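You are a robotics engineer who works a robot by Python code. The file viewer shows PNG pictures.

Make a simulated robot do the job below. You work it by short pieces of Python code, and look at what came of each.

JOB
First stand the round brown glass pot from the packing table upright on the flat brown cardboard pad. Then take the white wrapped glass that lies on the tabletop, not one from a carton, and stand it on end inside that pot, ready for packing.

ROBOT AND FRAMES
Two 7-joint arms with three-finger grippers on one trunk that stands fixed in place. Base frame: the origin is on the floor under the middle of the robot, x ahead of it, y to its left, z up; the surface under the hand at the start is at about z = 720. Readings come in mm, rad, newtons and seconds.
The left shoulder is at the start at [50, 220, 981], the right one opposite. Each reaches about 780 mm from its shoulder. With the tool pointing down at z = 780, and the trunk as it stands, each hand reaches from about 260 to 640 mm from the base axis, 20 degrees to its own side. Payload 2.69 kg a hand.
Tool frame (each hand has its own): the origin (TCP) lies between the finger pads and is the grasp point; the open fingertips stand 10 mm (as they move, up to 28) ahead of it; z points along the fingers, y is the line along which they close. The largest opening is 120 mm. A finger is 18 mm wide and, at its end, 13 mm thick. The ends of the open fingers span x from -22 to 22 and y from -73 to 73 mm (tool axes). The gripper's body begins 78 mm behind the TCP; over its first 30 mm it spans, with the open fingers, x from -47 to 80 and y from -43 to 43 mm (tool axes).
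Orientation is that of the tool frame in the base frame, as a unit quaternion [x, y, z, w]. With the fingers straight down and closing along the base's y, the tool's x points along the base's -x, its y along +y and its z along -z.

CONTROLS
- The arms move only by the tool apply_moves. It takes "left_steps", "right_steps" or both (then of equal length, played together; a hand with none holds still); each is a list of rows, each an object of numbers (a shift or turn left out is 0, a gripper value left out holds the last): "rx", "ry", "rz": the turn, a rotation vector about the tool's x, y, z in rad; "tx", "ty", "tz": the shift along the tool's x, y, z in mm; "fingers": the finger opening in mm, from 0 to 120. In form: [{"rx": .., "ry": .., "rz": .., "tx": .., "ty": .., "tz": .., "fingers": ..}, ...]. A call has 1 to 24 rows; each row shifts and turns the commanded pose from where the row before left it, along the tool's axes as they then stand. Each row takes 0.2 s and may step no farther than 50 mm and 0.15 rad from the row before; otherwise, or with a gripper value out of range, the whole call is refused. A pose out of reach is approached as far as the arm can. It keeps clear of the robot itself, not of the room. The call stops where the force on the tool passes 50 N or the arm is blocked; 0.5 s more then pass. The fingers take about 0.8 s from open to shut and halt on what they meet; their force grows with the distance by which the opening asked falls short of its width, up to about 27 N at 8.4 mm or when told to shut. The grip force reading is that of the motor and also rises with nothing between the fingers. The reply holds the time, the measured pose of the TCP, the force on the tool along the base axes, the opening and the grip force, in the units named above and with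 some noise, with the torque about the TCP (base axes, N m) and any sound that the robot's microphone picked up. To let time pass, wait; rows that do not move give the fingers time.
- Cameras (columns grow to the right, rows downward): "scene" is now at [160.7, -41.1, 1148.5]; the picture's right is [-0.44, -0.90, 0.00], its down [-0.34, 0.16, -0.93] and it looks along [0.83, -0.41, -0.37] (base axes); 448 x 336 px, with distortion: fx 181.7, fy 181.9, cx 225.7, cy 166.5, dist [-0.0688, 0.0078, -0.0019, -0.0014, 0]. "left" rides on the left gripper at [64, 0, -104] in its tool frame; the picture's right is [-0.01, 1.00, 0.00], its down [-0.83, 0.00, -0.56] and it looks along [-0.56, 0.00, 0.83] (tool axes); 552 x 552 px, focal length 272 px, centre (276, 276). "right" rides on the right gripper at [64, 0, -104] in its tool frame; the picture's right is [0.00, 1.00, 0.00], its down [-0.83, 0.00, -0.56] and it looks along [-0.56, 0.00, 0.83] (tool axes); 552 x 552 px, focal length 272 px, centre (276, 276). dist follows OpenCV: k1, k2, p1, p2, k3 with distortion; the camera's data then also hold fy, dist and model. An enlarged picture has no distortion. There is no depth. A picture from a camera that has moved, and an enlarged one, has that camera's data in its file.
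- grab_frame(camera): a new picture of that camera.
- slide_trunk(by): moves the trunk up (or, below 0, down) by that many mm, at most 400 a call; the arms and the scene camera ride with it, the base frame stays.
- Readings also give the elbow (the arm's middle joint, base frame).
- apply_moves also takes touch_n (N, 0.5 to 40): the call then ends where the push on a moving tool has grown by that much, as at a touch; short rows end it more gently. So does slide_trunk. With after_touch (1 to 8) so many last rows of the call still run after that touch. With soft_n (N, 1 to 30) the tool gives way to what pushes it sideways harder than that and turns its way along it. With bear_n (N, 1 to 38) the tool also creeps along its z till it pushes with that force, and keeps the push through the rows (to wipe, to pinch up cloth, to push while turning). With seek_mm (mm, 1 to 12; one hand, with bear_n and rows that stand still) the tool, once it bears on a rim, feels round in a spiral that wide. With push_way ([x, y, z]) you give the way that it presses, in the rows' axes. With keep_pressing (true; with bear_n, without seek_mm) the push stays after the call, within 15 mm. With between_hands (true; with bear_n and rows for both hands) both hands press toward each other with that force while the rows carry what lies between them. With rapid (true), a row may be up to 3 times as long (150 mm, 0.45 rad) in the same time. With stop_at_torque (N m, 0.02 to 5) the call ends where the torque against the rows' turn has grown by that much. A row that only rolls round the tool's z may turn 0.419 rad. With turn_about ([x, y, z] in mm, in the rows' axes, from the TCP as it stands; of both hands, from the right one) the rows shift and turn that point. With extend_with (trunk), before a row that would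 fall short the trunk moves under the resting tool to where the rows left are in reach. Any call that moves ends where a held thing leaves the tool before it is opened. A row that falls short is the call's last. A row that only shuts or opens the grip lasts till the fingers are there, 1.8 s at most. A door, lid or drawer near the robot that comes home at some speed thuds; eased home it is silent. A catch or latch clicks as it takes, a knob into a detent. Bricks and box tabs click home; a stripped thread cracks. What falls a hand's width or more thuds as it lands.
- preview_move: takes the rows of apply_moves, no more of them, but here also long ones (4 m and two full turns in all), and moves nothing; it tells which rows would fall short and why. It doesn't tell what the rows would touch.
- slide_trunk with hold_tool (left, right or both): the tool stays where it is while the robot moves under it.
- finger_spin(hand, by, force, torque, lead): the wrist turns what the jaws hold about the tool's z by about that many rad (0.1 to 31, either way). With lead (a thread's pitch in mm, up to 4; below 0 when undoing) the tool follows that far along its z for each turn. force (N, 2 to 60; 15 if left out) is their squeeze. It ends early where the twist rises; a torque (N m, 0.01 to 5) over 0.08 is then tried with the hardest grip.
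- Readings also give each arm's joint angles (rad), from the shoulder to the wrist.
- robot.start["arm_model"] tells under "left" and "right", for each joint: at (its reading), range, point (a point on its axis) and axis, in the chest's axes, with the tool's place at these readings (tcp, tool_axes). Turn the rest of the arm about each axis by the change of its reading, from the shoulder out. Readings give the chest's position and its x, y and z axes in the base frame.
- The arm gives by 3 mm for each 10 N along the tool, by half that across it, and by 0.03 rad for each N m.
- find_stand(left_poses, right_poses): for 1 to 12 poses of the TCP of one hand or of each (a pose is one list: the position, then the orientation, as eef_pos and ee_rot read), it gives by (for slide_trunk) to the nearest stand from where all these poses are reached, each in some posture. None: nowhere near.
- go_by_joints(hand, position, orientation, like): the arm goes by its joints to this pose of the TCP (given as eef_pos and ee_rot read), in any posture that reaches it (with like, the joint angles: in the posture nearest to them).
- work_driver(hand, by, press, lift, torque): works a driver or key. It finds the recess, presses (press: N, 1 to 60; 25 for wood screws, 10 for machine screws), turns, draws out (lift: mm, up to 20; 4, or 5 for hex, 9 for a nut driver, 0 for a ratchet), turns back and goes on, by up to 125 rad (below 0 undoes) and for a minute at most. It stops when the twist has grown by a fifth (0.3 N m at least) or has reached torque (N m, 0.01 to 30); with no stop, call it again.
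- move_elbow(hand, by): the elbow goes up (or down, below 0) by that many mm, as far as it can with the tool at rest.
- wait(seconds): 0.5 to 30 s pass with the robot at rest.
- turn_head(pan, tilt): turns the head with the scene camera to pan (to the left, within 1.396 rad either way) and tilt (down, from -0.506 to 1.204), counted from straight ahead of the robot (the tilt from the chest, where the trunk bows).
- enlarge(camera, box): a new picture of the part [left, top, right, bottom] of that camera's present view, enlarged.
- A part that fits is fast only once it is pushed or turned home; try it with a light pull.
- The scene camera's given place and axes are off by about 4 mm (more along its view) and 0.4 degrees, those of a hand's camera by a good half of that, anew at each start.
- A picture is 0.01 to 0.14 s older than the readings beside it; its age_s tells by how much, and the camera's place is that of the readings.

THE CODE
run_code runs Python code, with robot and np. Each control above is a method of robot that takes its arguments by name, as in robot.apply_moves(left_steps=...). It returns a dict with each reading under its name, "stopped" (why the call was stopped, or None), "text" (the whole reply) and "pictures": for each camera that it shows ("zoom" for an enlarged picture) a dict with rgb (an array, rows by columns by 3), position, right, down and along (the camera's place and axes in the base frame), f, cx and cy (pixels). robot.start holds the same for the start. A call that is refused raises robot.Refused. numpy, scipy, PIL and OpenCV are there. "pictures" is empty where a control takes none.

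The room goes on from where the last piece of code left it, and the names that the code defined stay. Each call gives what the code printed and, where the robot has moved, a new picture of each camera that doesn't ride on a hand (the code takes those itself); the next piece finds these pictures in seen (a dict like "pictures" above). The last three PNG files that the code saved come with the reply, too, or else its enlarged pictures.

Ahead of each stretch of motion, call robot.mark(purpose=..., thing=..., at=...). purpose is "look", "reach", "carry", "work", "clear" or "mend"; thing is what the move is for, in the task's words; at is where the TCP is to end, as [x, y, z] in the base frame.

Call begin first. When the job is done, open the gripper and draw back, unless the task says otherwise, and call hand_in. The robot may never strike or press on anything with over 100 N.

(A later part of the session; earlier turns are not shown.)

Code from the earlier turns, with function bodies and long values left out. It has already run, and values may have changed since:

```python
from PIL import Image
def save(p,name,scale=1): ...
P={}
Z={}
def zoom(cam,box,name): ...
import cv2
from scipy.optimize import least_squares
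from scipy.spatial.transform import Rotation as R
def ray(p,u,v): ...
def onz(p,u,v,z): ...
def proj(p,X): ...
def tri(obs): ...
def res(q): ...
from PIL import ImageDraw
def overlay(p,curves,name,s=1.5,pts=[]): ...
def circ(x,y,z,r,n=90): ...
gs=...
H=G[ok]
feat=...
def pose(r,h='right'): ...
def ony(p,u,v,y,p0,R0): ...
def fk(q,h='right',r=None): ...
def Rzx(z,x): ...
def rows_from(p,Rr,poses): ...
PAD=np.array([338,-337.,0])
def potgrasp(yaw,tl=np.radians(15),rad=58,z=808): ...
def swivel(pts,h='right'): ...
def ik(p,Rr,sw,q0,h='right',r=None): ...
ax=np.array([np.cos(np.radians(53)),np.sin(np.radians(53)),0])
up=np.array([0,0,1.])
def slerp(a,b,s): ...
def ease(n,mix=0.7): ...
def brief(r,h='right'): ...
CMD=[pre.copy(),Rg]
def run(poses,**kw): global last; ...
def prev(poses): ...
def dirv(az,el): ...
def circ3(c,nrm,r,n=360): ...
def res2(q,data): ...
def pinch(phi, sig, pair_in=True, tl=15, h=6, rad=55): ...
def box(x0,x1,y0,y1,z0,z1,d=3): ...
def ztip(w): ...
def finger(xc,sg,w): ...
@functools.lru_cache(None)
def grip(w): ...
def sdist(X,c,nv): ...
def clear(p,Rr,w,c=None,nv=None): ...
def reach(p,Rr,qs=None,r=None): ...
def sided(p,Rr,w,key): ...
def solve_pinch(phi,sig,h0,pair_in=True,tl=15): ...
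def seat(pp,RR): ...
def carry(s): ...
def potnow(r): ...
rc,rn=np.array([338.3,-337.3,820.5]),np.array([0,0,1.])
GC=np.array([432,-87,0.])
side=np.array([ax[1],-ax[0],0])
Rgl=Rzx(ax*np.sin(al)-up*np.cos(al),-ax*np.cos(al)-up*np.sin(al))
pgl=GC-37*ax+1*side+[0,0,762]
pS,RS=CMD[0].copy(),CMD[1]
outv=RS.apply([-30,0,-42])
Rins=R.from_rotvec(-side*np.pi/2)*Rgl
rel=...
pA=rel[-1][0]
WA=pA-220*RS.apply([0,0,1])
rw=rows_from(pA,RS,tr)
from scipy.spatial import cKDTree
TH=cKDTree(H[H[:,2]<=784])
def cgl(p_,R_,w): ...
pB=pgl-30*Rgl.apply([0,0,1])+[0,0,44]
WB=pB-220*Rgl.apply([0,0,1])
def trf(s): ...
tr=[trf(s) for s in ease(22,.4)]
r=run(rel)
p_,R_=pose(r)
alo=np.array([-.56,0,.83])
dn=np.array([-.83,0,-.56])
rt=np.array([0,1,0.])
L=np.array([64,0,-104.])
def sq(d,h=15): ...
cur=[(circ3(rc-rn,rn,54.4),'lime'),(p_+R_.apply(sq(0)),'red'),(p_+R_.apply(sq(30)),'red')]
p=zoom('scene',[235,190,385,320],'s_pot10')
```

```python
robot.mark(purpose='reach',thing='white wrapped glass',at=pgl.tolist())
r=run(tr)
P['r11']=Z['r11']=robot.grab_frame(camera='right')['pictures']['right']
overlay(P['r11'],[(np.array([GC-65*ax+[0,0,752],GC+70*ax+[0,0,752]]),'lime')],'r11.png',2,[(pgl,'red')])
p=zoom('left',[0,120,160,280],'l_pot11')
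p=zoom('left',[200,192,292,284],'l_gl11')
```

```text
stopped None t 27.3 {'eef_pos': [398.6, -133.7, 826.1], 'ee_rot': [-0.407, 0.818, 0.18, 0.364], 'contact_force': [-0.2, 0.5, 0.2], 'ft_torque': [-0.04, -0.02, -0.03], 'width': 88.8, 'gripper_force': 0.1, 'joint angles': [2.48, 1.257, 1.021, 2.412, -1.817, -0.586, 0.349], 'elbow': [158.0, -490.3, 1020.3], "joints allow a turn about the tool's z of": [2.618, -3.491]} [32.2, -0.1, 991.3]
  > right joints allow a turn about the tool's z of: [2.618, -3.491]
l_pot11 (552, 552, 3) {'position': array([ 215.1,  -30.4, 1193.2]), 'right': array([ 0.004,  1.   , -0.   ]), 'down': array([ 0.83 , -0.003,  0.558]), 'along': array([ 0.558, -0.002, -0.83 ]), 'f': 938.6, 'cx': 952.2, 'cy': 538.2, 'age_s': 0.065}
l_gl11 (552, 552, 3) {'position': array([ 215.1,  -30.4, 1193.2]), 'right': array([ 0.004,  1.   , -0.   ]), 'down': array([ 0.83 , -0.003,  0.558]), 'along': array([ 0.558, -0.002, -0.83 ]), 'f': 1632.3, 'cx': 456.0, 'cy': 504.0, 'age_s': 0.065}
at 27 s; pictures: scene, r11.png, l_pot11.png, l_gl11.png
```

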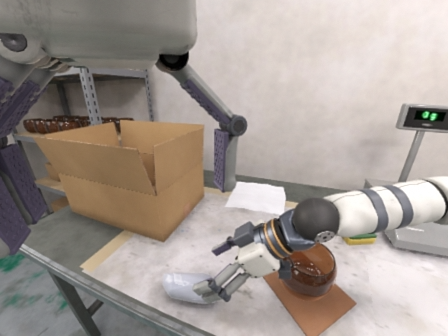

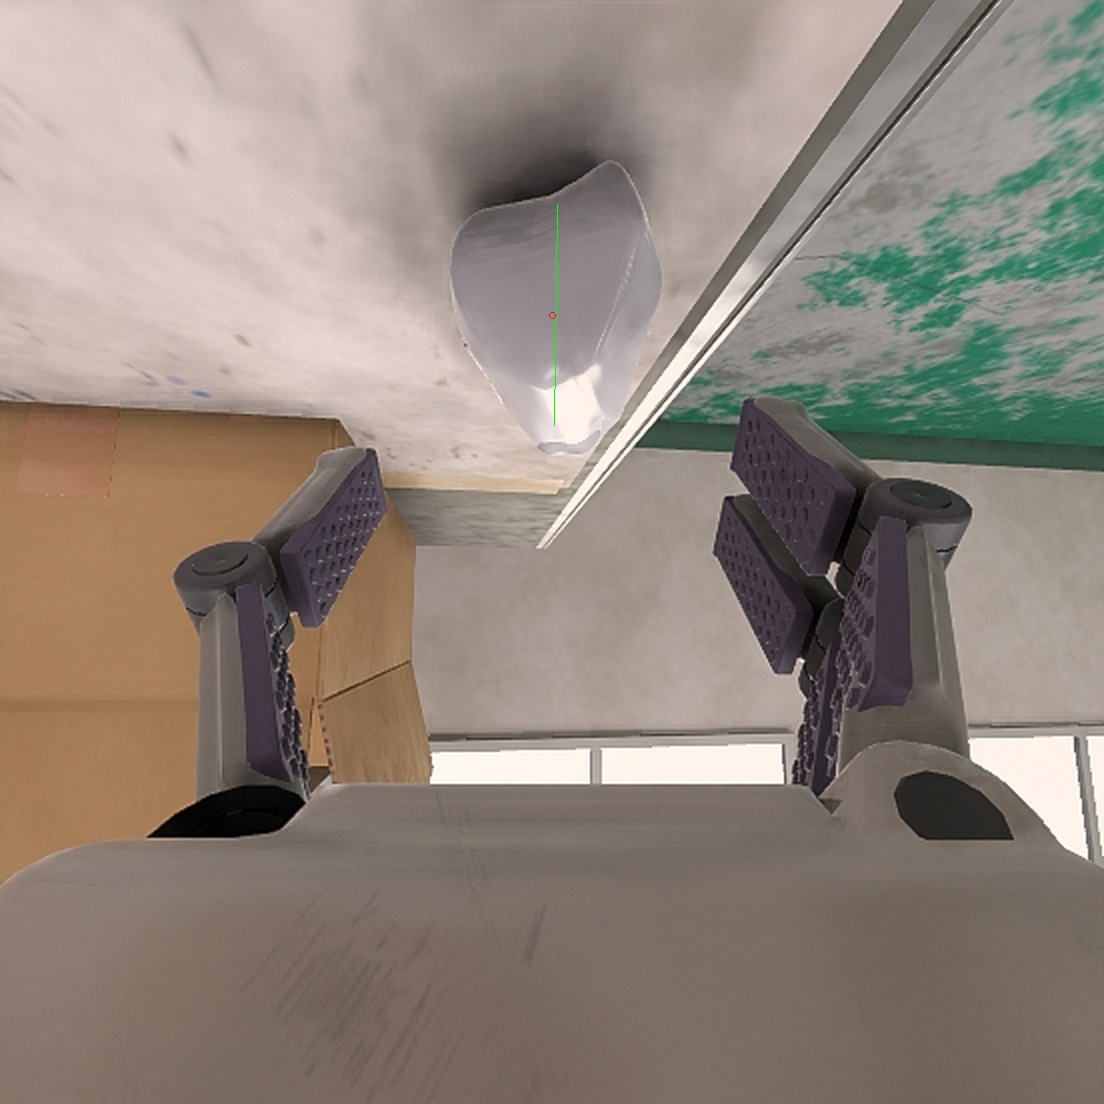

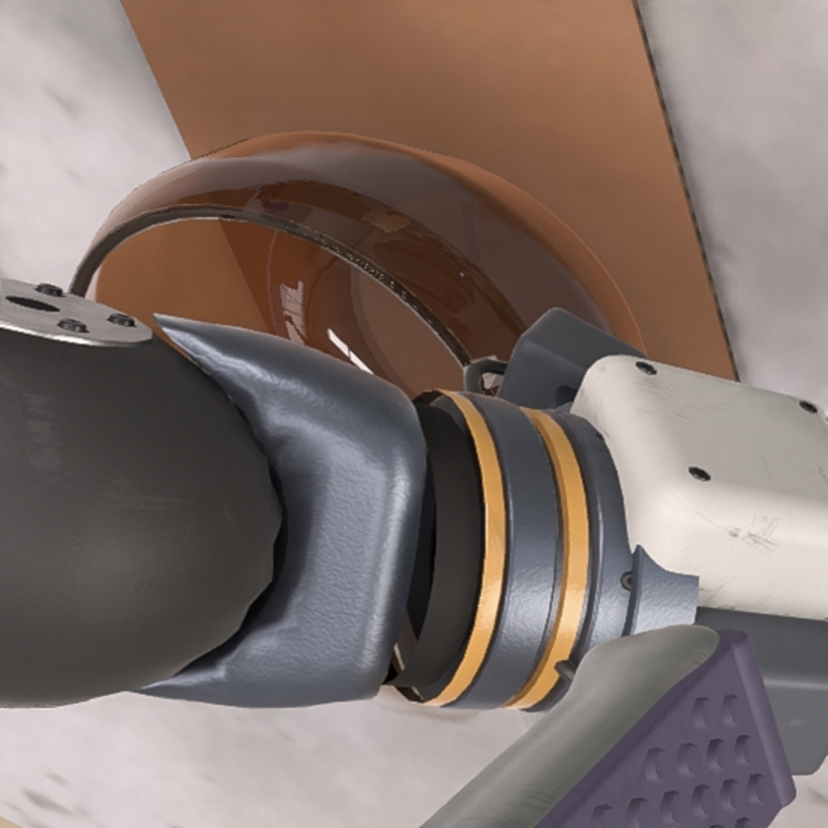

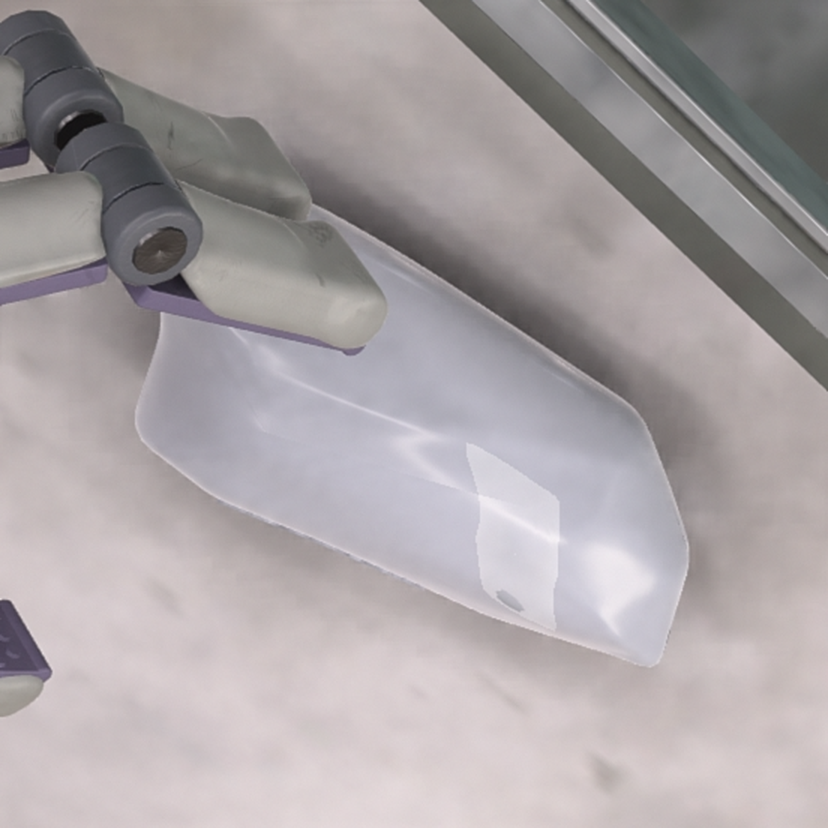

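```python
p=zoom('right',[195,70,365,240],'r_gl11')
gs['r11']=(2,[(612,159),(626,168),(645,210),(662,270),(661,295),(640,370),(617,425),(597,446),(575,455),(548,454),(533,444),(495,395),(464,345),(452,295),(450,262),(458,232),(478,211),(550,196),(580,178)])
T,B,ZZ=np.meshgrid(np.arange(-80,85,1.5),np.arange(-45,45,1.5),np.arange(720,800,1.5),indexing='ij')
TB=np.c_[T.ravel(),B.ravel(),ZZ.ravel()];G=GC+np.outer(TB[:,0],ax)+np.outer(TB[:,1],side)+np.outer(TB[:,2],up)
ok=np.ones(len(G),bool)
for k,(s,pts) in gs.items():
    m=np.zeros((1200,1200),np.uint8); cv2.fillPoly(m,[np.array(pts,np.int32)],1);m=cv2.dilate(m,np.ones((5,5),np.uint8))
    uv=np.clip((proj(Z[k],G)*s).round().astype(int),0,1199); ok&=m[uv[:,1],uv[:,0]]>0
H2=TB[ok]
im=Image.new('RGB',(1200,720),'white');d=ImageDraw.Draw(im)
for i,t in enumerate(range(-62,72,9)):
    ox,oy=120+240*(i%5),220+240*(i//5);d.text((ox-100,oy-215),'t=%d'%t,fill='black')
    for _,b,z in H2[np.abs(H2[:,0]-t)<.8]: d.rectangle([ox+b*2.5-2,oy-(z-720)*2.5-2,ox+b*2.5+2,oy-(z-720)*2.5+2],fill='gray')
    d.line([ox-100,oy,ox+100,oy],fill='blue');d.line([ox-100,oy-75,ox+100,oy-75],fill='red');d.line([ox,oy,ox,oy-200],fill='red')
im.save('sect.png')
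for n,o in {'A':feat['cornerA']+[('r11',614,166)],'seam':[('r_gl',251,511),('r11',465,345)]}.items():
    X,e=tri([(Z[k],u/gs[k][0],v/gs[k][0]) for k,u,v in o]);print(n,(X-GC)@ax,(X-GC)@side,X[2],e)
X,e=tri([(Z['r_gl'],251/1.5,511/1.5),(Z['r11'],465/2,345/2),(Z['r5'],888/2,74/2)]);print((X-GC)@ax,(X-GC)@side,X[2],e)
X,e=tri([(Z['r_gl'],118/1.5,405/1.5),(Z['r11'],462/2,228/2),(Z['r5'],768/2,80/2)]);print('B',(X-GC)@ax,(X-GC)@side,X[2],e)
```

```text
r_gl11 (552, 552, 3) {'position': array([ 326.5, -228.3,  848. ]), 'right': array([-0.799,  0.601, -0.006]), 'down': array([0.081, 0.118, 0.99 ]), 'along': array([ 0.595,  0.791, -0.143]), 'f': 883.4, 'cx': 263.0, 'cy': 668.9, 'age_s': 0.083}
A -64.91239475191101 -14.192639203899839 748.1 [2.8, 0.9, 4.5, 4.8]
seam -23.936358176486156 28.054424913852085 762.8 [1.0, 1.0]
-22.25581753664695 28.29060949812637 761.1 [0.9, 1.5, 0.7]
B -39.538134528574155 27.289850091203736 735.2 [0.3, 1.9, 1.6]
at 27 s; pictures: r_gl11.png, sect.png
```

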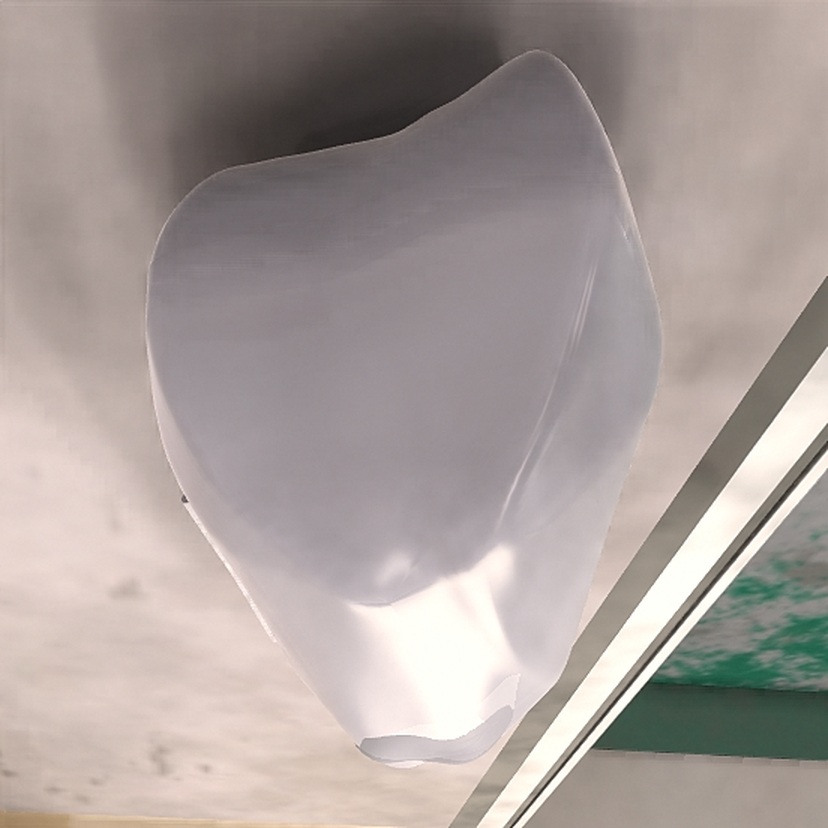

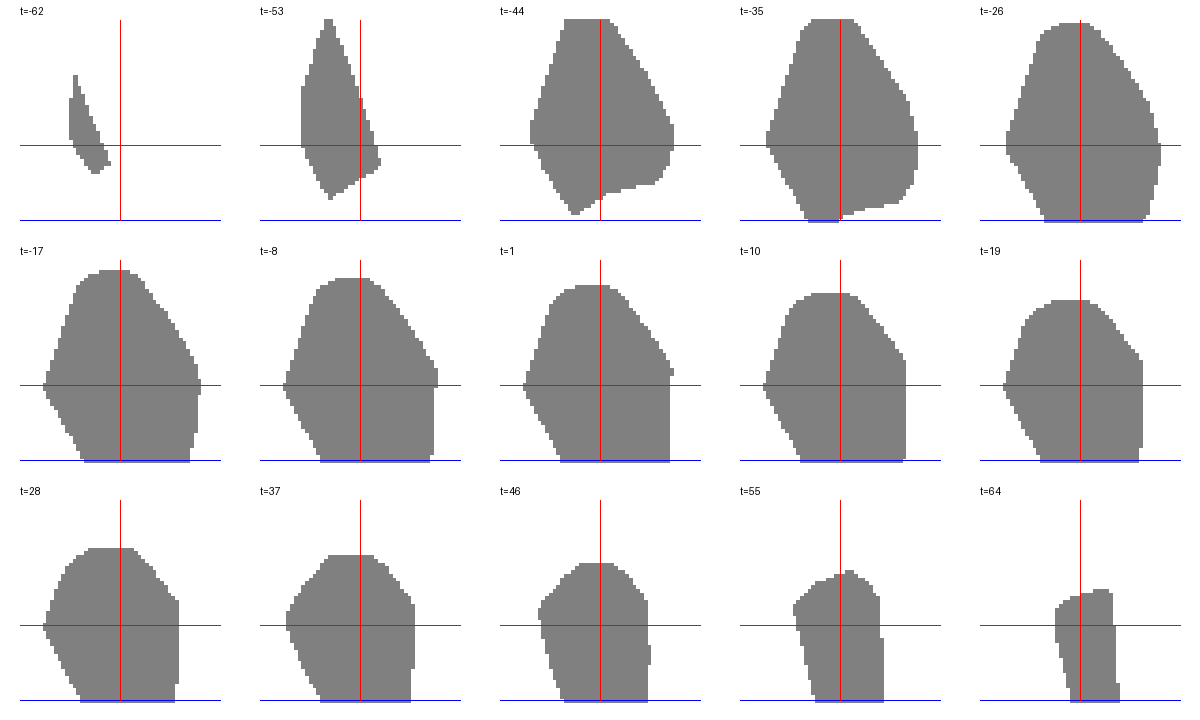

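```python
pgl=GC-35*ax+0.8*side+[0,0,760.5]
a0=CMD[0].copy()
r=run([(a0+(pgl-a0)*s,Rgl,88) for s in ease(8,.8)])
P['r12']=Z['r12']=robot.grab_frame(camera='right')['pictures']['right']
overlay(P['r12'],[(np.array([GC-65*ax+[0,0,752],GC+70*ax+[0,0,752]]),'lime')],'r12.png',2,[(pgl,'red')])
p=zoom('scene',[150,235,290,335],'s_gl12')
```

```text
stopped None t 29.3 {'eef_pos': [413.1, -114.4, 761.4], 'ee_rot': [-0.408, 0.817, 0.182, 0.366], 'contact_force': [1.1, 0.4, 0.0], 'ft_torque': [-0.03, 0.02, -0.01], 'width': 88.8, 'gripper_force': 0.0, 'joint angles': [2.229, 1.124, 1.019, 2.32, -2.213, -0.471, 0.602], 'elbow': [197.1, -472.9, 997.1], "joints allow a turn about the tool's z of": [2.618, -4.363]} [32.2, -0.1, 991.2]
  > right joints allow a turn about the tool's z of: [2.618, -4.363]
s_gl12 (333, 448, 3) {'position': array([ 160.4,  -41.1, 1149.3]), 'right': array([-0.438, -0.899,  0.   ]), 'down': array([-0.335,  0.163, -0.928]), 'along': array([ 0.834, -0.406, -0.373]), 'f': 534.7, 'cx': 241.1, 'cy': -203.9, 'age_s': 0.085}
at 29 s; pictures: scene, r12.png, s_gl12.png
```

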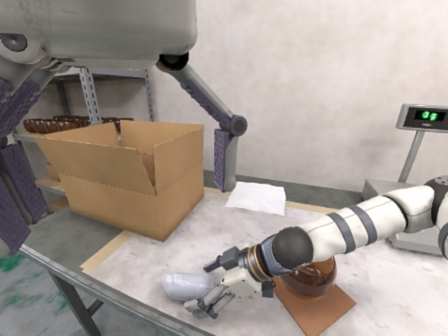

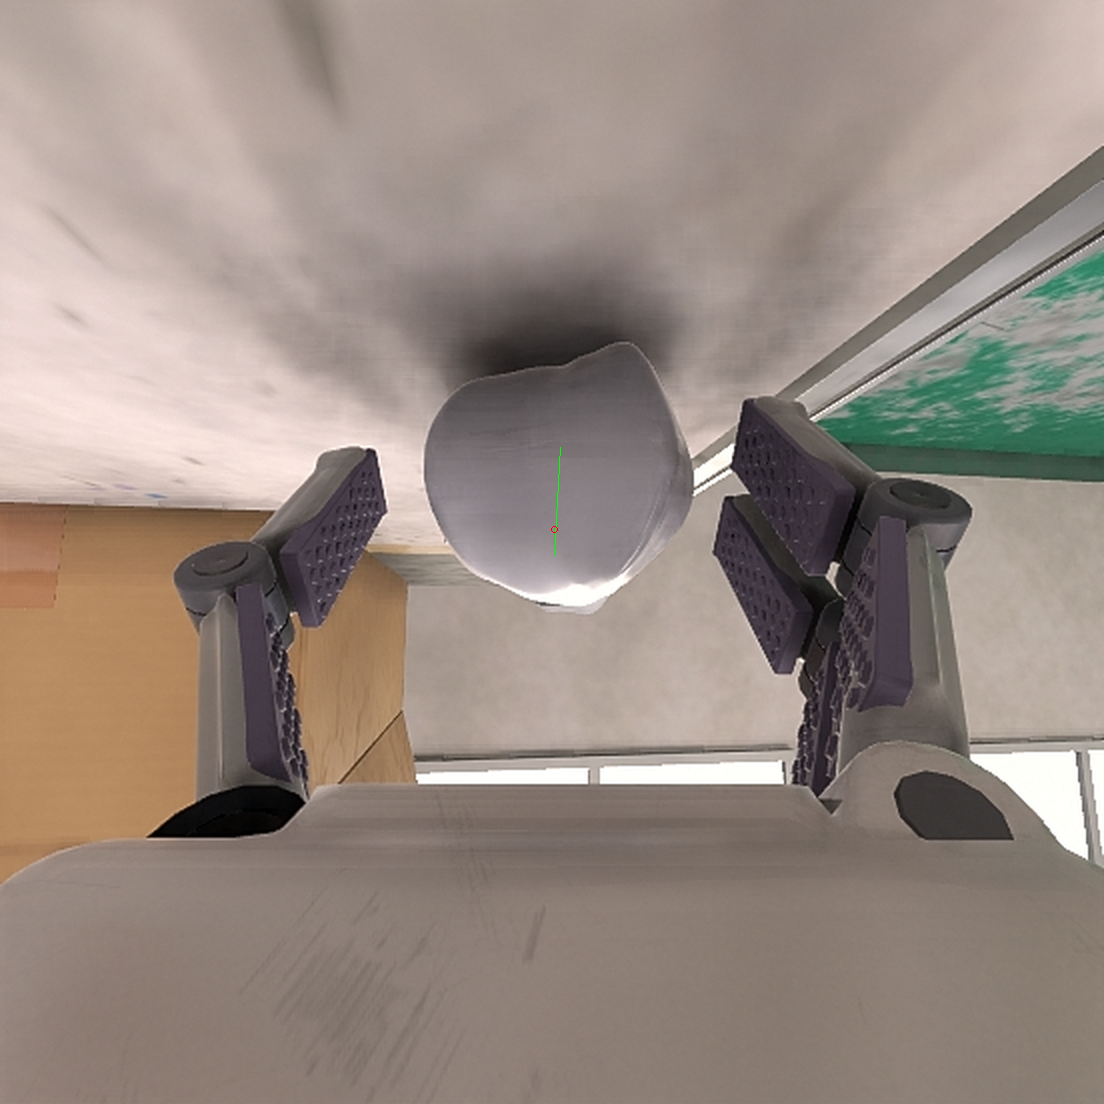

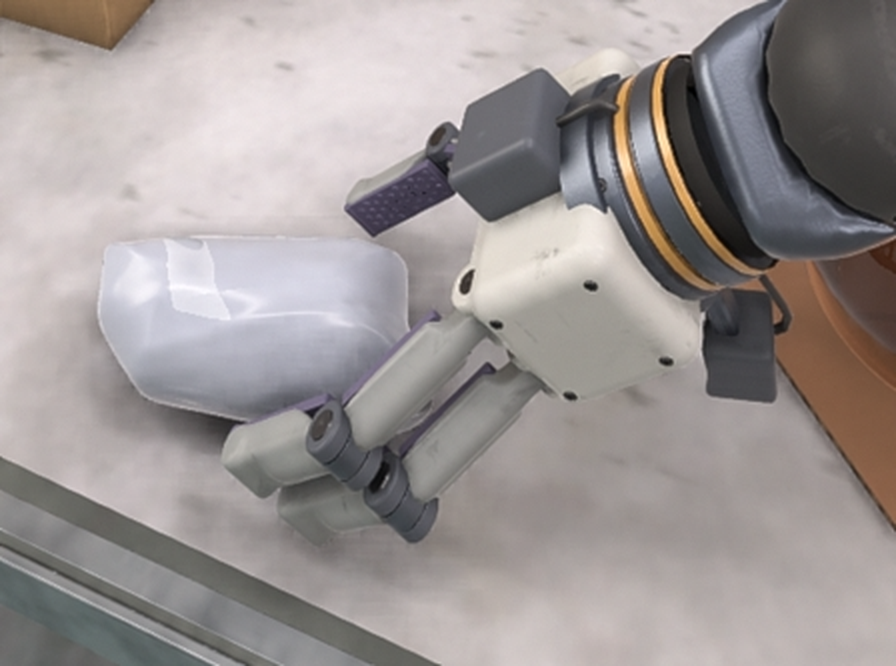

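```python
r=run([(CMD[0],CMD[1],66),(CMD[0],CMD[1],44),(CMD[0],CMD[1],44)])
rgrip=r
P['r13']=Z['r13']=robot.grab_frame(camera='right')['pictures']['right']
save(P['r13'],'r13.png',2)
p=zoom('scene',[152,260,226,315],'s_gl13')
p=zoom('left',[200,192,292,284],'l_gl13')
```

```text
stopped None t 31.2 {'eef_pos': [412.6, -114.6, 761.8], 'ee_rot': [-0.407, 0.817, 0.184, 0.365], 'contact_force': [-1.0, -0.7, 3.9], 'mean force': [-0.42, -0.05, 1.99], 'ft_torque': [0.06, -0.1, 0.05], 'width': 61.2, 'gripper_force': 26.4, 'joint angles': [2.231, 1.127, 1.016, 2.32, -2.21, -0.463, 0.597], 'elbow': [194.9, -471.9, 997.7], "joints allow a turn about the tool's z of": [2.618, -4.363]} [32.0, -0.1, 991.3]
  > right joints allow a turn about the tool's z of: [2.618, -4.363]
s_gl13 (333, 448, 3) {'position': array([ 160.1,  -41.1, 1149.4]), 'right': array([-0.438, -0.899, -0.   ]), 'down': array([-0.335,  0.163, -0.928]), 'along': array([ 0.834, -0.406, -0.373]), 'f': 963.8, 'cx': 429.8, 'cy': -506.5, 'age_s': 0.083}
l_gl13 (552, 552, 3) {'position': array([ 214.8,  -30.5, 1193.1]), 'right': array([0.004, 1.   , 0.   ]), 'down': array([ 0.83 , -0.003,  0.558]), 'along': array([ 0.558, -0.002, -0.83 ]), 'f': 1632.3, 'cx': 456.0, 'cy': 504.0, 'age_s': 0.063}
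at 31 s; pictures: scene, r13.png, s_gl13.png, l_gl13.png
```

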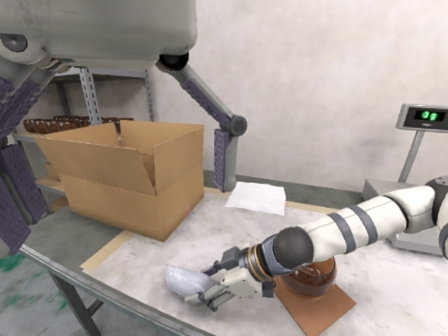

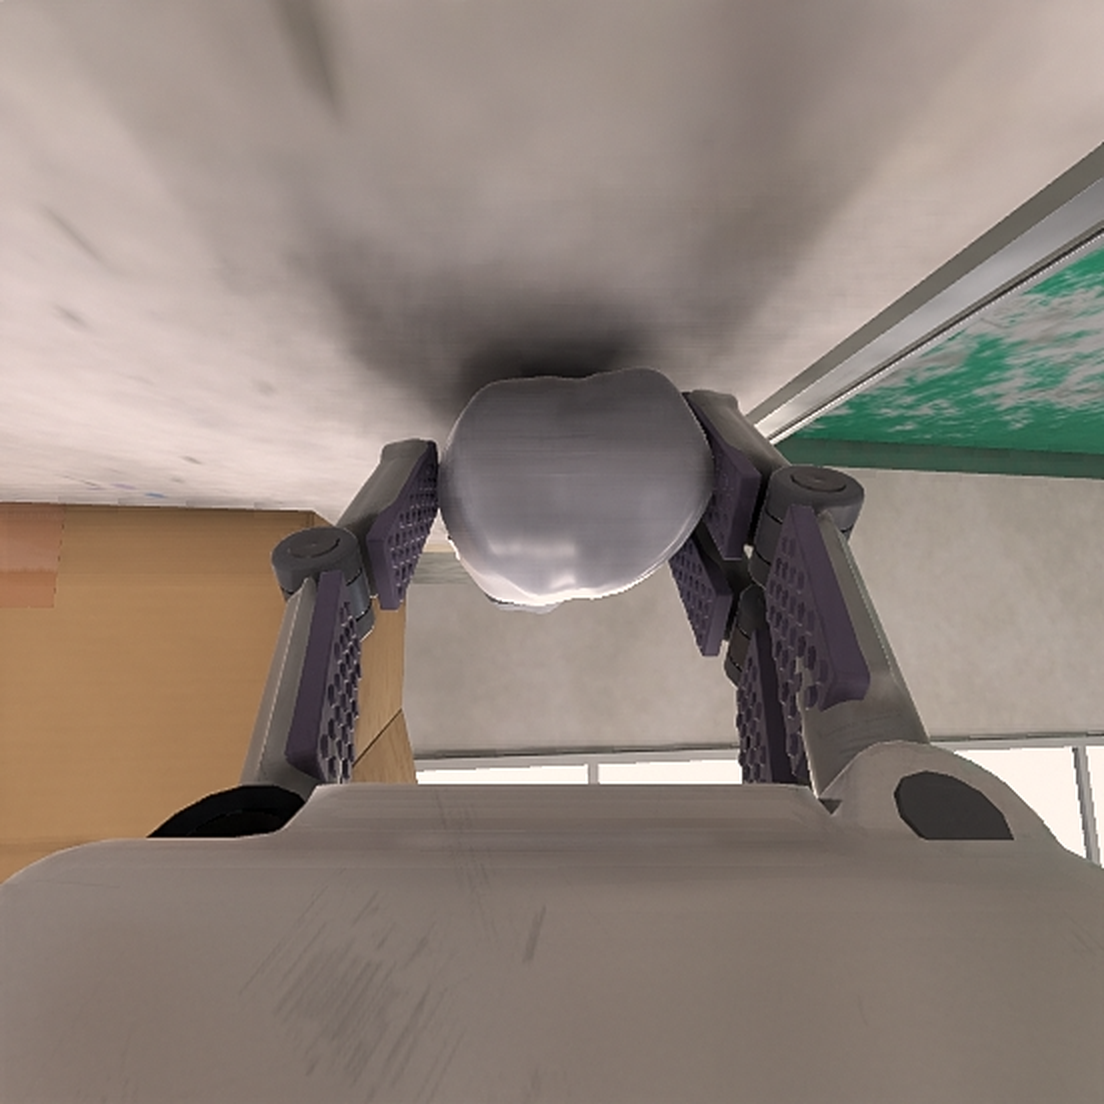

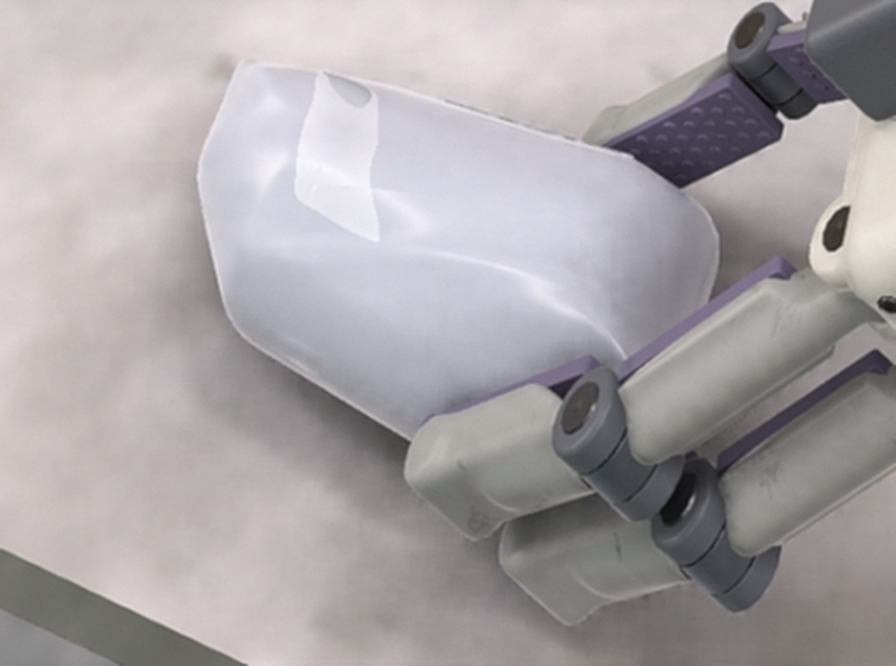

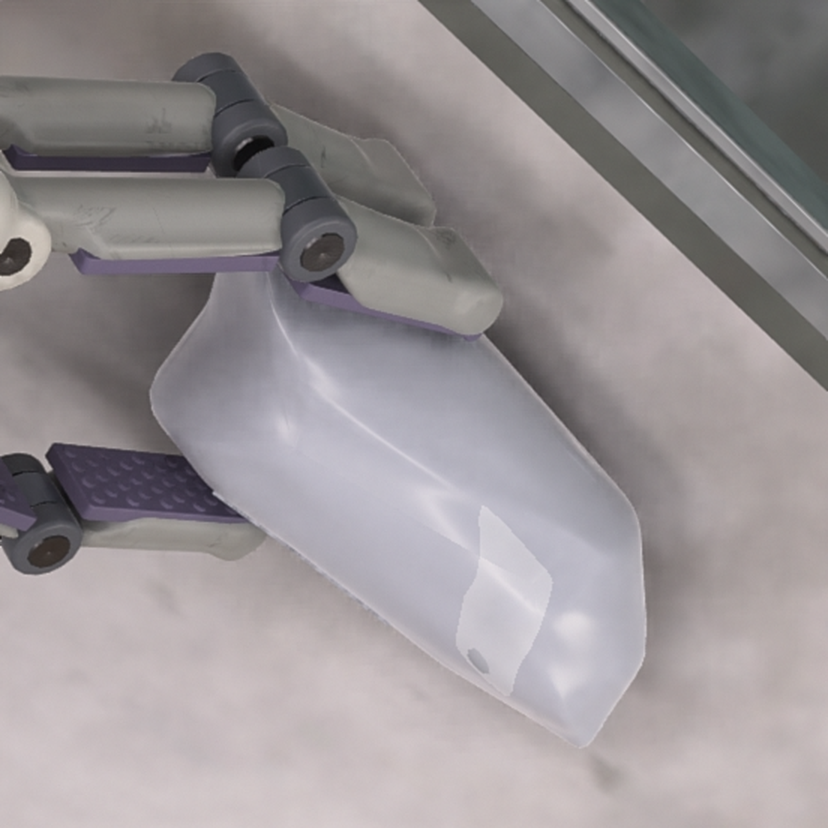

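```python
F3={n:tri([(Z[k],u/gs[k][0],v/gs[k][0]) for k,u,v in o])[0] for n,o in feat.items()}
F3['seam']=GC-22.5*ax+28.2*side+[0,0,761.5];feat['seam']=[('l_gl',218,500)]
new={'tape1':{'s':(379,241),'l':(483,506)},'tape2':{'s':(297,198),'l':(552,582)},'tapehole':{'s':(352,91),'l':(478,661)},'tip':{'s':(243,64),'l':(583,743)},'c3':{'s':(238,332),'l':(634,508)},'cornerB':{'s':(712,225),'l':(154,398)},'seam':{'l':(215,494)}}
def resg(x):
    Rr=R.from_rotvec(x[3:]);out=[]
    for n,o in new.items():
        X2=pgl+Rr.apply(F3[n]-pgl)+x[:3]
        for c,(u,v) in o.items():
            k=c+'_gl';s=gs[k][0];u0,v0=[(a,b) for kk,a,b in feat[n] if kk==k][0]
            out+=list((proj(Z[k+'13'],X2)[0]-proj(Z[k],F3[n])[0])*s-np.array([u-u0,v-v0]))
    out.append(3*((pgl+Rr.apply(GC+[0,0,750]-pgl)+x[:3])[2]-750))
    return out
fg=least_squares(resg,np.zeros(6),x_scale=[1,1,1,.02,.02,.02]);print(fg.x[:3],np.degrees([fg.x[3:]@ax,fg.x[3:]@side,fg.x[5]]),np.round(fg.fun,1))
Rd=R.from_rotvec(fg.x[3:]);pg_,Rg_=pose(rgrip)
def g2t(tbz):
    tbz=np.atleast_2d(tbz);X=GC+np.outer(tbz[:,0],ax)+np.outer(tbz[:,1],side)+np.outer(tbz[:,2],up)
    return Rg_.inv().apply(pgl+Rd.apply(X-pgl)+fg.x[:3]-pg_)
gs['r12']=(2,[(625,342),(642,352),(665,400),(690,455),(692,495),(680,525),(630,580),(598,610),(580,614),(540,606),(480,578),(445,540),(427,495),(425,450),(440,410),(468,381),(565,364)])
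k='r12';s,pts=gs[k];m=np.zeros((1200,1200),np.uint8); cv2.fillPoly(m,[np.array(pts,np.int32)],1)
uv=np.clip((proj(Z[k],G)*s).round().astype(int),0,1199); ok&=m[uv[:,1],uv[:,0]]>0;H2=TB[ok]
for t in range(-62,72,9):
    m=np.abs(H2[:,0]-t)<.8
    if m.any():print(t,H2[m].mean(0).round(1),H2[m].min(0)[1:],H2[m].max(0)[1:])
print(H2.mean(0),np.linalg.eigh(np.cov(H2.T))[1][:,2])
print(g2t([[0,0,750],[70,10,760],[62,-12,752],[-65,-15,748]]))
# pot position now
rim3={'s_pot10':(2,[(296,265),(310,236),(330,225),(305,315),(340,360),(390,390),(440,406),(490,408),(530,392),(545,360),(535,322),(500,275)]),
'r10':(1.5,[(405,240),(420,185),(470,148),(540,136),(620,150),(700,195),(740,250),(742,300),(705,350),(640,372),(430,300),(470,337)]),
'l_pot11':(1.5,[(80,285),(110,238),(160,217),(230,213),(300,235),(380,277),(440,330),(468,362)])}
for zz in (816,819,822):
  for k,(s,pts) in rim3.items():
    gq=least_squares(lambda q:[np.hypot(*(onz(Z[k],u/s,v/s,zz)[:2]-q[:2]))-q[2] for u,v in pts],[338,-337,55]);print(zz,k,gq.x,np.abs(gq.fun).max().round(1))
```

```text
[ 1.798  7.455 -0.209] [  0.689  -0.194 -16.131] [-0.6 -0.1 -0.8  0.9 -0.7 -2.   0.3 -5.4  3.   3.4  2.4  1.2  0.   0.3
  0.5 -1.  -2.6 -3.1 -0.2  2.2  0.1 -1.2 -2.4 -1.4  0.6  0.4 -1.1]
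-62 [-62.  -13.4 753.2] [-19.5 739.5] [ -4.5 769.5]
-53 [-53.   -8.5 753.4] [-22.5 729. ] [  7.5 778.5]
-44 [-44.    0.  752.1] [-27. 723.] [ 27.  778.5]
-35 [-35.    0.9 748.9] [-28.5 720. ] [ 30.  778.5]
-26 [-26.    1.9 747.3] [-28.5 720. ] [ 31.5 778.5]
-17 [-17.    2.  746.9] [-30. 720.] [ 31.5 778.5]
-8 [ -8.    1.7 746.7] [-30. 720.] [ 30. 777.]
1 [  1.    0.9 746.9] [-30. 720.] [ 28.5 777. ]
10 [ 10.    0.1 746.9] [-30. 720.] [ 25.5 777. ]
19 [ 19.   -0.8 746.9] [-30. 720.] [ 24. 777.]
28 [ 28.   -1.6 746.9] [-30. 720.] [ 22.5 777. ]
37 [ 37.   -2.1 746.6] [-28.5 720. ] [ 21. 777.]
46 [ 46.   -1.1 745.6] [-24. 720.] [ 19.5 774. ]
55 [ 55.    0.9 744. ] [-18. 720.] [ 16.5 771. ]
64 [ 64.    3.4 741.2] [ -9. 720.] [ 15.  763.5]
[  3.018   0.056 747.177] [-0.997 -0.013  0.078]
[[-17.285  -5.538  37.618]
 [-67.397 -34.739  79.286]
 [-60.542 -11.312  83.308]
 [ 22.709  27.001  -4.757]]
816 s_pot10 [ 342.456 -338.727   55.12 ] 0.9
816 r10 [ 340.193 -340.193   56.145] 1.2
816 l_pot11 [ 342.83  -339.399   55.538] 0.6
819 s_pot10 [ 340.817 -336.044   54.623] 0.9
819 r10 [ 339.46 -336.18   54.36] 1.2
819 l_pot11 [ 341.814 -336.942   55.097] 0.6
822 s_pot10 [ 339.178 -333.36    54.126] 0.9
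822 r10 [ 338.726 -332.166   52.576] 1.1
822 l_pot11 [ 340.799 -334.484   54.655] 0.6
at 31 s; pictures: none, as the robot has not moved
```

```python
def finger(xc,sg,w):
    zt=ztip(w);d=np.vstack([box(xc-9,xc+9,w/2,w/2+13,zt-10,zt),box(xc-9,xc+9,w/2,w/2+16,zt-46,zt-10)])
    K=np.array([w/2+12,zt-51]);B=np.array([29,-80.]);pts=[]
    for s in np.linspace(0,1,10):
        c=K+(B-K)*s
        for t in np.linspace(0,2*np.pi,10,endpoint=False):
            for x in(-9,0,9):pts.append([xc+x,c[0]+9*np.cos(t),c[1]+9*np.sin(t)])
    return d*[1,sg,1],np.array(pts)*[1,sg,1]
BODY=np.vstack([box(-47,47,-43,43,-170,-78,7),box(47,88,-15,15,-132,-92,7)]);grip.cache_clear()
rc=np.array([341,-337,819.])
aT=(g2t([1,0,749])-g2t([0,0,749]))[0];cG=g2t([0,0.5,749])[0]
def align(a,b):
    v=np.cross(a,b);return R.from_rotvec(v/np.linalg.norm(v)*np.arccos(a@b))
R1=align(Rgl.apply(aT),-up)*Rgl
print(R1.apply(aT),R1.as_matrix().T)
pI=np.array([341,-337,730+70.])-R1.apply(cG);print(pI)
res_=sorted([(min(clear(pI+[dx,dy,0],R1,70).values()),dx,dy) for dx in range(-10,11,2) for dy in range(-10,11,2)])[::-1];print(res_[:5],clear(pI,R1,70),clear(pI,R1,61))
print('glass b dir',R1.apply((g2t([0,1,749])-g2t([0,0,749]))[0]),'z dir',R1.apply((g2t([0,0,750])-g2t([0,0,749]))[0]))
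GP=g2t(H2[(H2[:,0]<71)][::15])
for yaw in (0,15,30):
    RI=R.from_euler('z',yaw,degrees=True)*R1
    cA=CMD[0]+CMD[1].apply(cG);cB=np.array([341,-337,819+70+25.])
    def cf(s):
        Rs=slerp(Rgl,RI,np.clip((s-.04)/.96,0,1));c=cA+(cB-cA)*s**1.5;c[2]=cA[2]+(cB[2]-cA[2])*(1-(1-s)**2.6);return c-Rs.apply(cG),Rs,44
    pc_=[cf(s) for s in ease(20,.7)]
    print(yaw,np.degrees((Rgl.inv()*RI).magnitude()))
    for p_,R_,w in pc_[1::2]:
        W=p_-220*R_.apply([0,0,1]);X=p_+R_.apply(GP)
        print('  ',p_.round(),W.round(),np.linalg.norm(W-[50,-220,981]).round(),min(clear(p_,R_,61).values()),sdist(X,rc,rn)[0].min().round(),X[:,2].min().round(),np.linalg.norm(W-[279,-103,1100]).round())
    prev(pc_[1::2]+[(pc_[-1][0]-[0,0,114],RI,44)])
```

```text
[-0.  0. -1.] [[-0.487 -0.598  0.637]
 [-0.577  0.767  0.279]
 [-0.655 -0.232 -0.719]]
[ 354.53  -333.372  839.599]
[(1.7, -10, -4), (1.6, -8, -2), (1.5, -4, 2), (1.5, -6, 0), (1.5, -10, -2)] {'s': -1.5, 'a': 19.8, 'b': 2.5, 'rest': 15.1} {'s': 2.2, 'a': 19.9, 'b': 5.3, 'rest': 14.1}
glass b dir [ 0.594 -0.805 -0.   ] z dir [0.805 0.594 0.   ]
0 89.5313067742652
   [ 411. -118.  782.] [ 314. -247.  931.] 270.0 23.9 149.0 737.0 225.0
   [ 409. -126.  818.] [ 330. -242.  987.] 280.0 44.9 142.0 760.0 186.0
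   [ 405. -141.  858.] [ 351. -238. 1048.] 309.0 80.6 128.0 784.0 162.0
   [ 399. -163.  895.] [ 378. -236. 1101.] 350.0 124.8 116.0 803.0 166.0
   [ 392. -192.  923.] [ 408. -237. 1138.] 391.0 108.0 97.0 818.0 190.0
   [ 384. -224.  942.] [ 437. -242. 1155.] 425.0 98.7 74.0 828.0 217.0
   [ 375. -258.  951.] [ 462. -250. 1153.] 448.0 97.0 35.0 835.0 241.0
   [ 367. -291.  955.] [ 481. -262. 1140.] 461.0 97.2 22.0 839.0 260.0
   [ 359. -317.  954.] [ 493. -274. 1124.] 468.0 99.5 35.0 842.0 275.0
   [ 355. -333.  954.] [ 499. -282. 1112.] 471.0 98.5 35.0 844.0 284.0
every row is in reach
15 90.51545720472537
   [ 411. -118.  782.] [ 314. -247.  932.] 270.0 23.7 149.0 737.0 225.0
   [ 409. -126.  818.] [ 330. -242.  988.] 281.0 44.3 141.0 760.0 186.0
   [ 406. -142.  858.] [ 352. -236. 1049.] 310.0 81.4 128.0 784.0 160.0
   [ 400. -164.  895.] [ 378. -231. 1103.] 350.0 128.3 116.0 804.0 162.0
   [ 393. -192.  923.] [ 406. -227. 1140.] 390.0 113.0 99.0 819.0 182.0
   [ 384. -224.  942.] [ 432. -225. 1157.] 420.0 103.7 77.0 829.0 203.0
   [ 375. -257.  952.] [ 453. -226. 1155.] 439.0 100.8 36.0 835.0 220.0
   [ 366. -288.  955.] [ 467. -231. 1142.] 447.0 98.0 22.0 839.0 232.0
   [ 358. -314.  954.] [ 476. -238. 1124.] 449.0 99.0 34.0 842.0 240.0
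   [ 353. -330.  954.] [ 479. -243. 1112.] 449.0 98.5 35.0 844.0 245.0
every row is in reach
30 93.4027976309261
   [ 411. -118.  782.] [ 314. -247.  932.] 270.0 23.6 149.0 737.0 225.0
   [ 409. -127.  818.] [ 331. -242.  988.] 282.0 43.7 141.0 760.0 185.0
   [ 406. -142.  858.] [ 352. -235. 1050.] 311.0 82.0 128.0 784.0 159.0
   [ 401. -164.  895.] [ 377. -226. 1105.] 350.0 131.5 117.0 805.0 158.0
   [ 394. -192.  923.] [ 401. -218. 1142.] 386.0 118.0 101.0 820.0 173.0
   [ 385. -223.  942.] [ 422. -210. 1158.] 413.0 109.1 80.0 830.0 188.0
   [ 375. -256.  952.] [ 438. -206. 1156.] 426.0 104.9 38.0 836.0 197.0
   [ 365. -287.  955.] [ 446. -205. 1142.] 428.0 99.3 23.0 839.0 201.0
   [ 356. -312.  955.] [ 450. -208. 1125.] 425.0 98.9 33.0 842.0 202.0
   [ 351. -327.  954.] [ 450. -211. 1112.] 421.0 98.5 35.0 844.0 203.0
every row is in reach
at 31 s; pictures: scene
```

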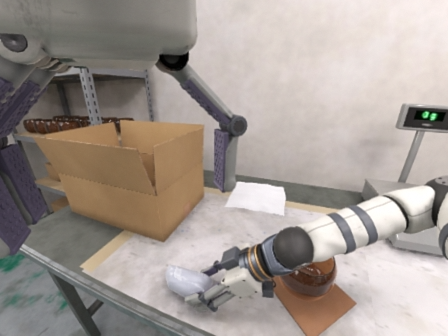

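```python
RI=R1;cB=np.array([337,-337,819+70+28.])
pc_=[cf(s) for s in ease(20,.7)]
robot.mark(purpose='carry',thing='white wrapped glass',at=(pI+[-4,0,0]).tolist())
r=run(pc_)
p_,R_=pose(r)
def gcur(p_,R_):
    return [(p_+R_.apply(g2t([[-65,0,749],[70,0,749]])),'lime'),(circ3(rc-rn,rn,54.4),'cyan')],[(p_+R_.apply(g2t([(X-GC)@ax,(X-GC)@side,X[2]]))[0],'red') for X in F3.values()]
cur,pts=gcur(p_,R_)
P['r14']=Z['r14']=robot.grab_frame(camera='right')['pictures']['right'];overlay(P['r14'],cur,'r14.png',2)
p=zoom('scene',[235,180,395,305],'s14');overlay(p,cur,'s14.png',2.4,pts)
p=zoom('left',[0,120,170,290],'l14');overlay(p,cur,'l14.png',1.5,pts)
```

```text
stopped None t 35.7 {'eef_pos': [352.2, -332.1, 956.8], 'ee_rot': [-0.342, 0.862, 0.013, -0.374], 'contact_force': [0.5, -0.3, -1.1], 'ft_torque': [0.03, -0.04, -0.01], 'width': 61.2, 'gripper_force': 26.3, 'joint angles': [2.92, 0.419, 0.351, 1.372, -0.646, -2.011, -0.517], 'elbow': [236.6, -332.0, 1177.6], "joints allow a turn about the tool's z of": [4.189, -2.443]} [32.1, -0.1, 991.3]
  > right joints allow a turn about the tool's z of: [4.189, -2.443]
s14 (333, 448, 3) {'position': array([ 160.3,  -41.1, 1149.4]), 'right': array([-0.438, -0.899,  0.   ]), 'down': array([-0.335,  0.163, -0.928]), 'along': array([ 0.834, -0.406, -0.373]), 'f': 426.0, 'cx': -9.6, 'cy': -31.6, 'age_s': 0.08}
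l14 (552, 552, 3) {'position': array([ 215. ,  -30.6, 1193.1]), 'right': array([0.004, 1.   , 0.   ]), 'down': array([ 0.83 , -0.004,  0.558]), 'along': array([ 0.558, -0.002, -0.83 ]), 'f': 883.4, 'cx': 896.2, 'cy': 506.5, 'age_s': 0.093}
at 36 s; pictures: scene, r14.png, s14.png, l14.png
```

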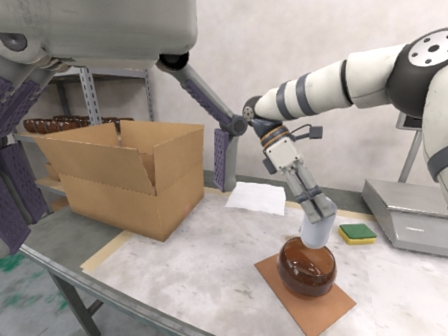

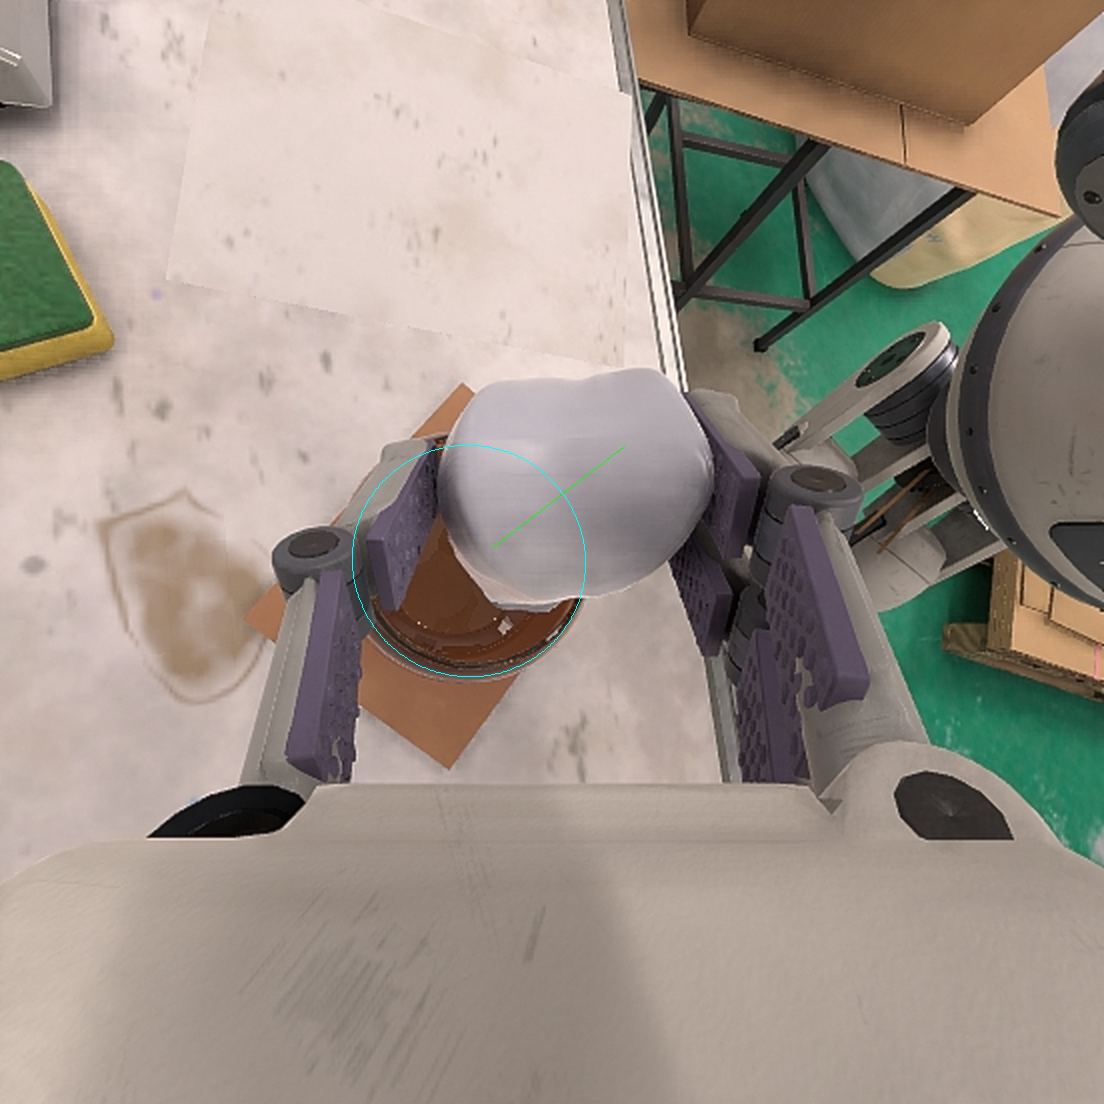

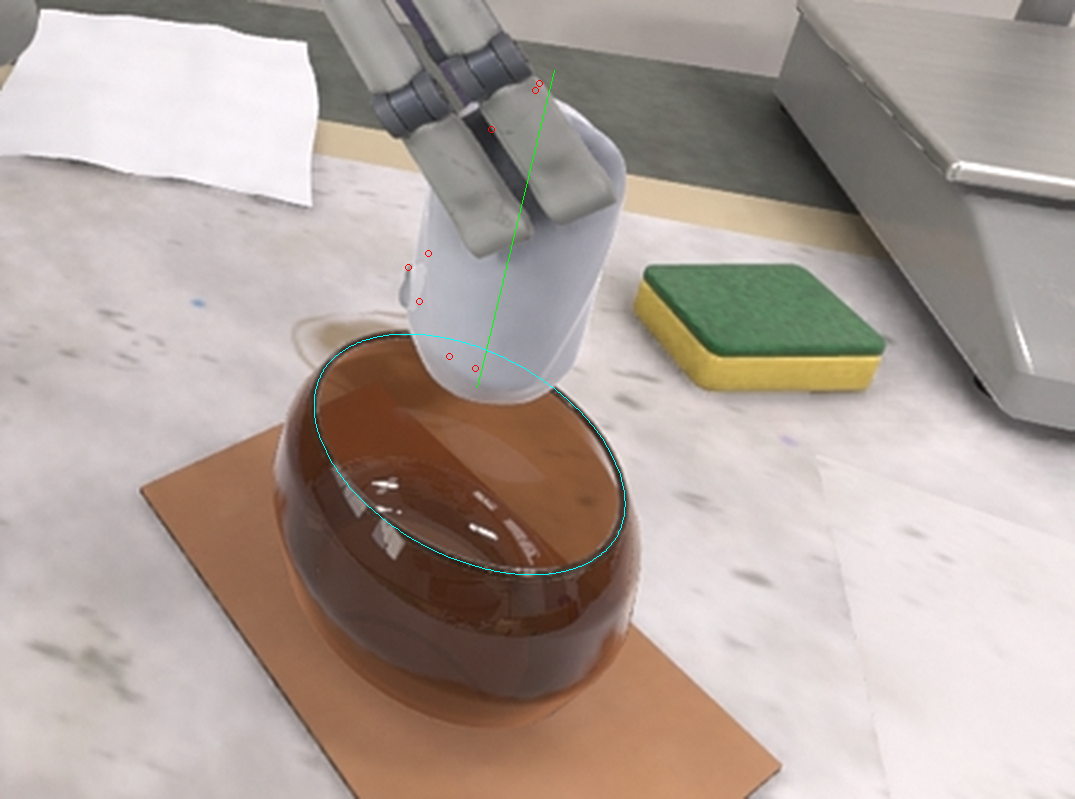

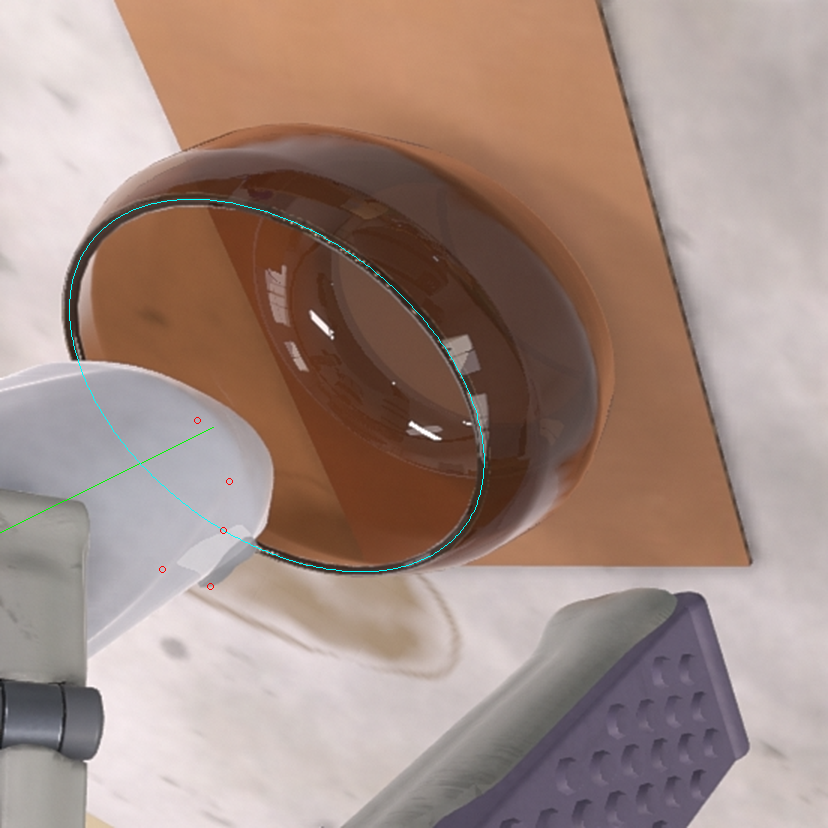

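```python
r14=r
p=zoom('scene',[280,195,355,255],'s14z');overlay(p,cur[:1],'s14z.png',2,pts)
p=zoom('left',[0,180,92,272],'l14z');overlay(p,cur[:1],'l14z.png',1.5,pts)
print(R_.apply(aT))
```

```text
s14z (333, 448, 3) {'position': array([ 160.3,  -41.1, 1149.4]), 'right': array([-0.438, -0.899,  0.   ]), 'down': array([-0.335,  0.163, -0.928]), 'along': array([ 0.834, -0.406, -0.373]), 'f': 926.6, 'cx': -266.2, 'cy': -146.7, 'age_s': 0.08}
l14z (552, 552, 3) {'position': array([ 215. ,  -30.6, 1193.1]), 'right': array([0.004, 1.   , 0.   ]), 'down': array([ 0.83 , -0.004,  0.558]), 'along': array([ 0.558, -0.002, -0.83 ]), 'f': 1632.3, 'cx': 1656.0, 'cy': 576.0, 'age_s': 0.093}
[ 0.001  0.    -1.   ]
at 36 s; pictures: s14z.png, l14z.png
```

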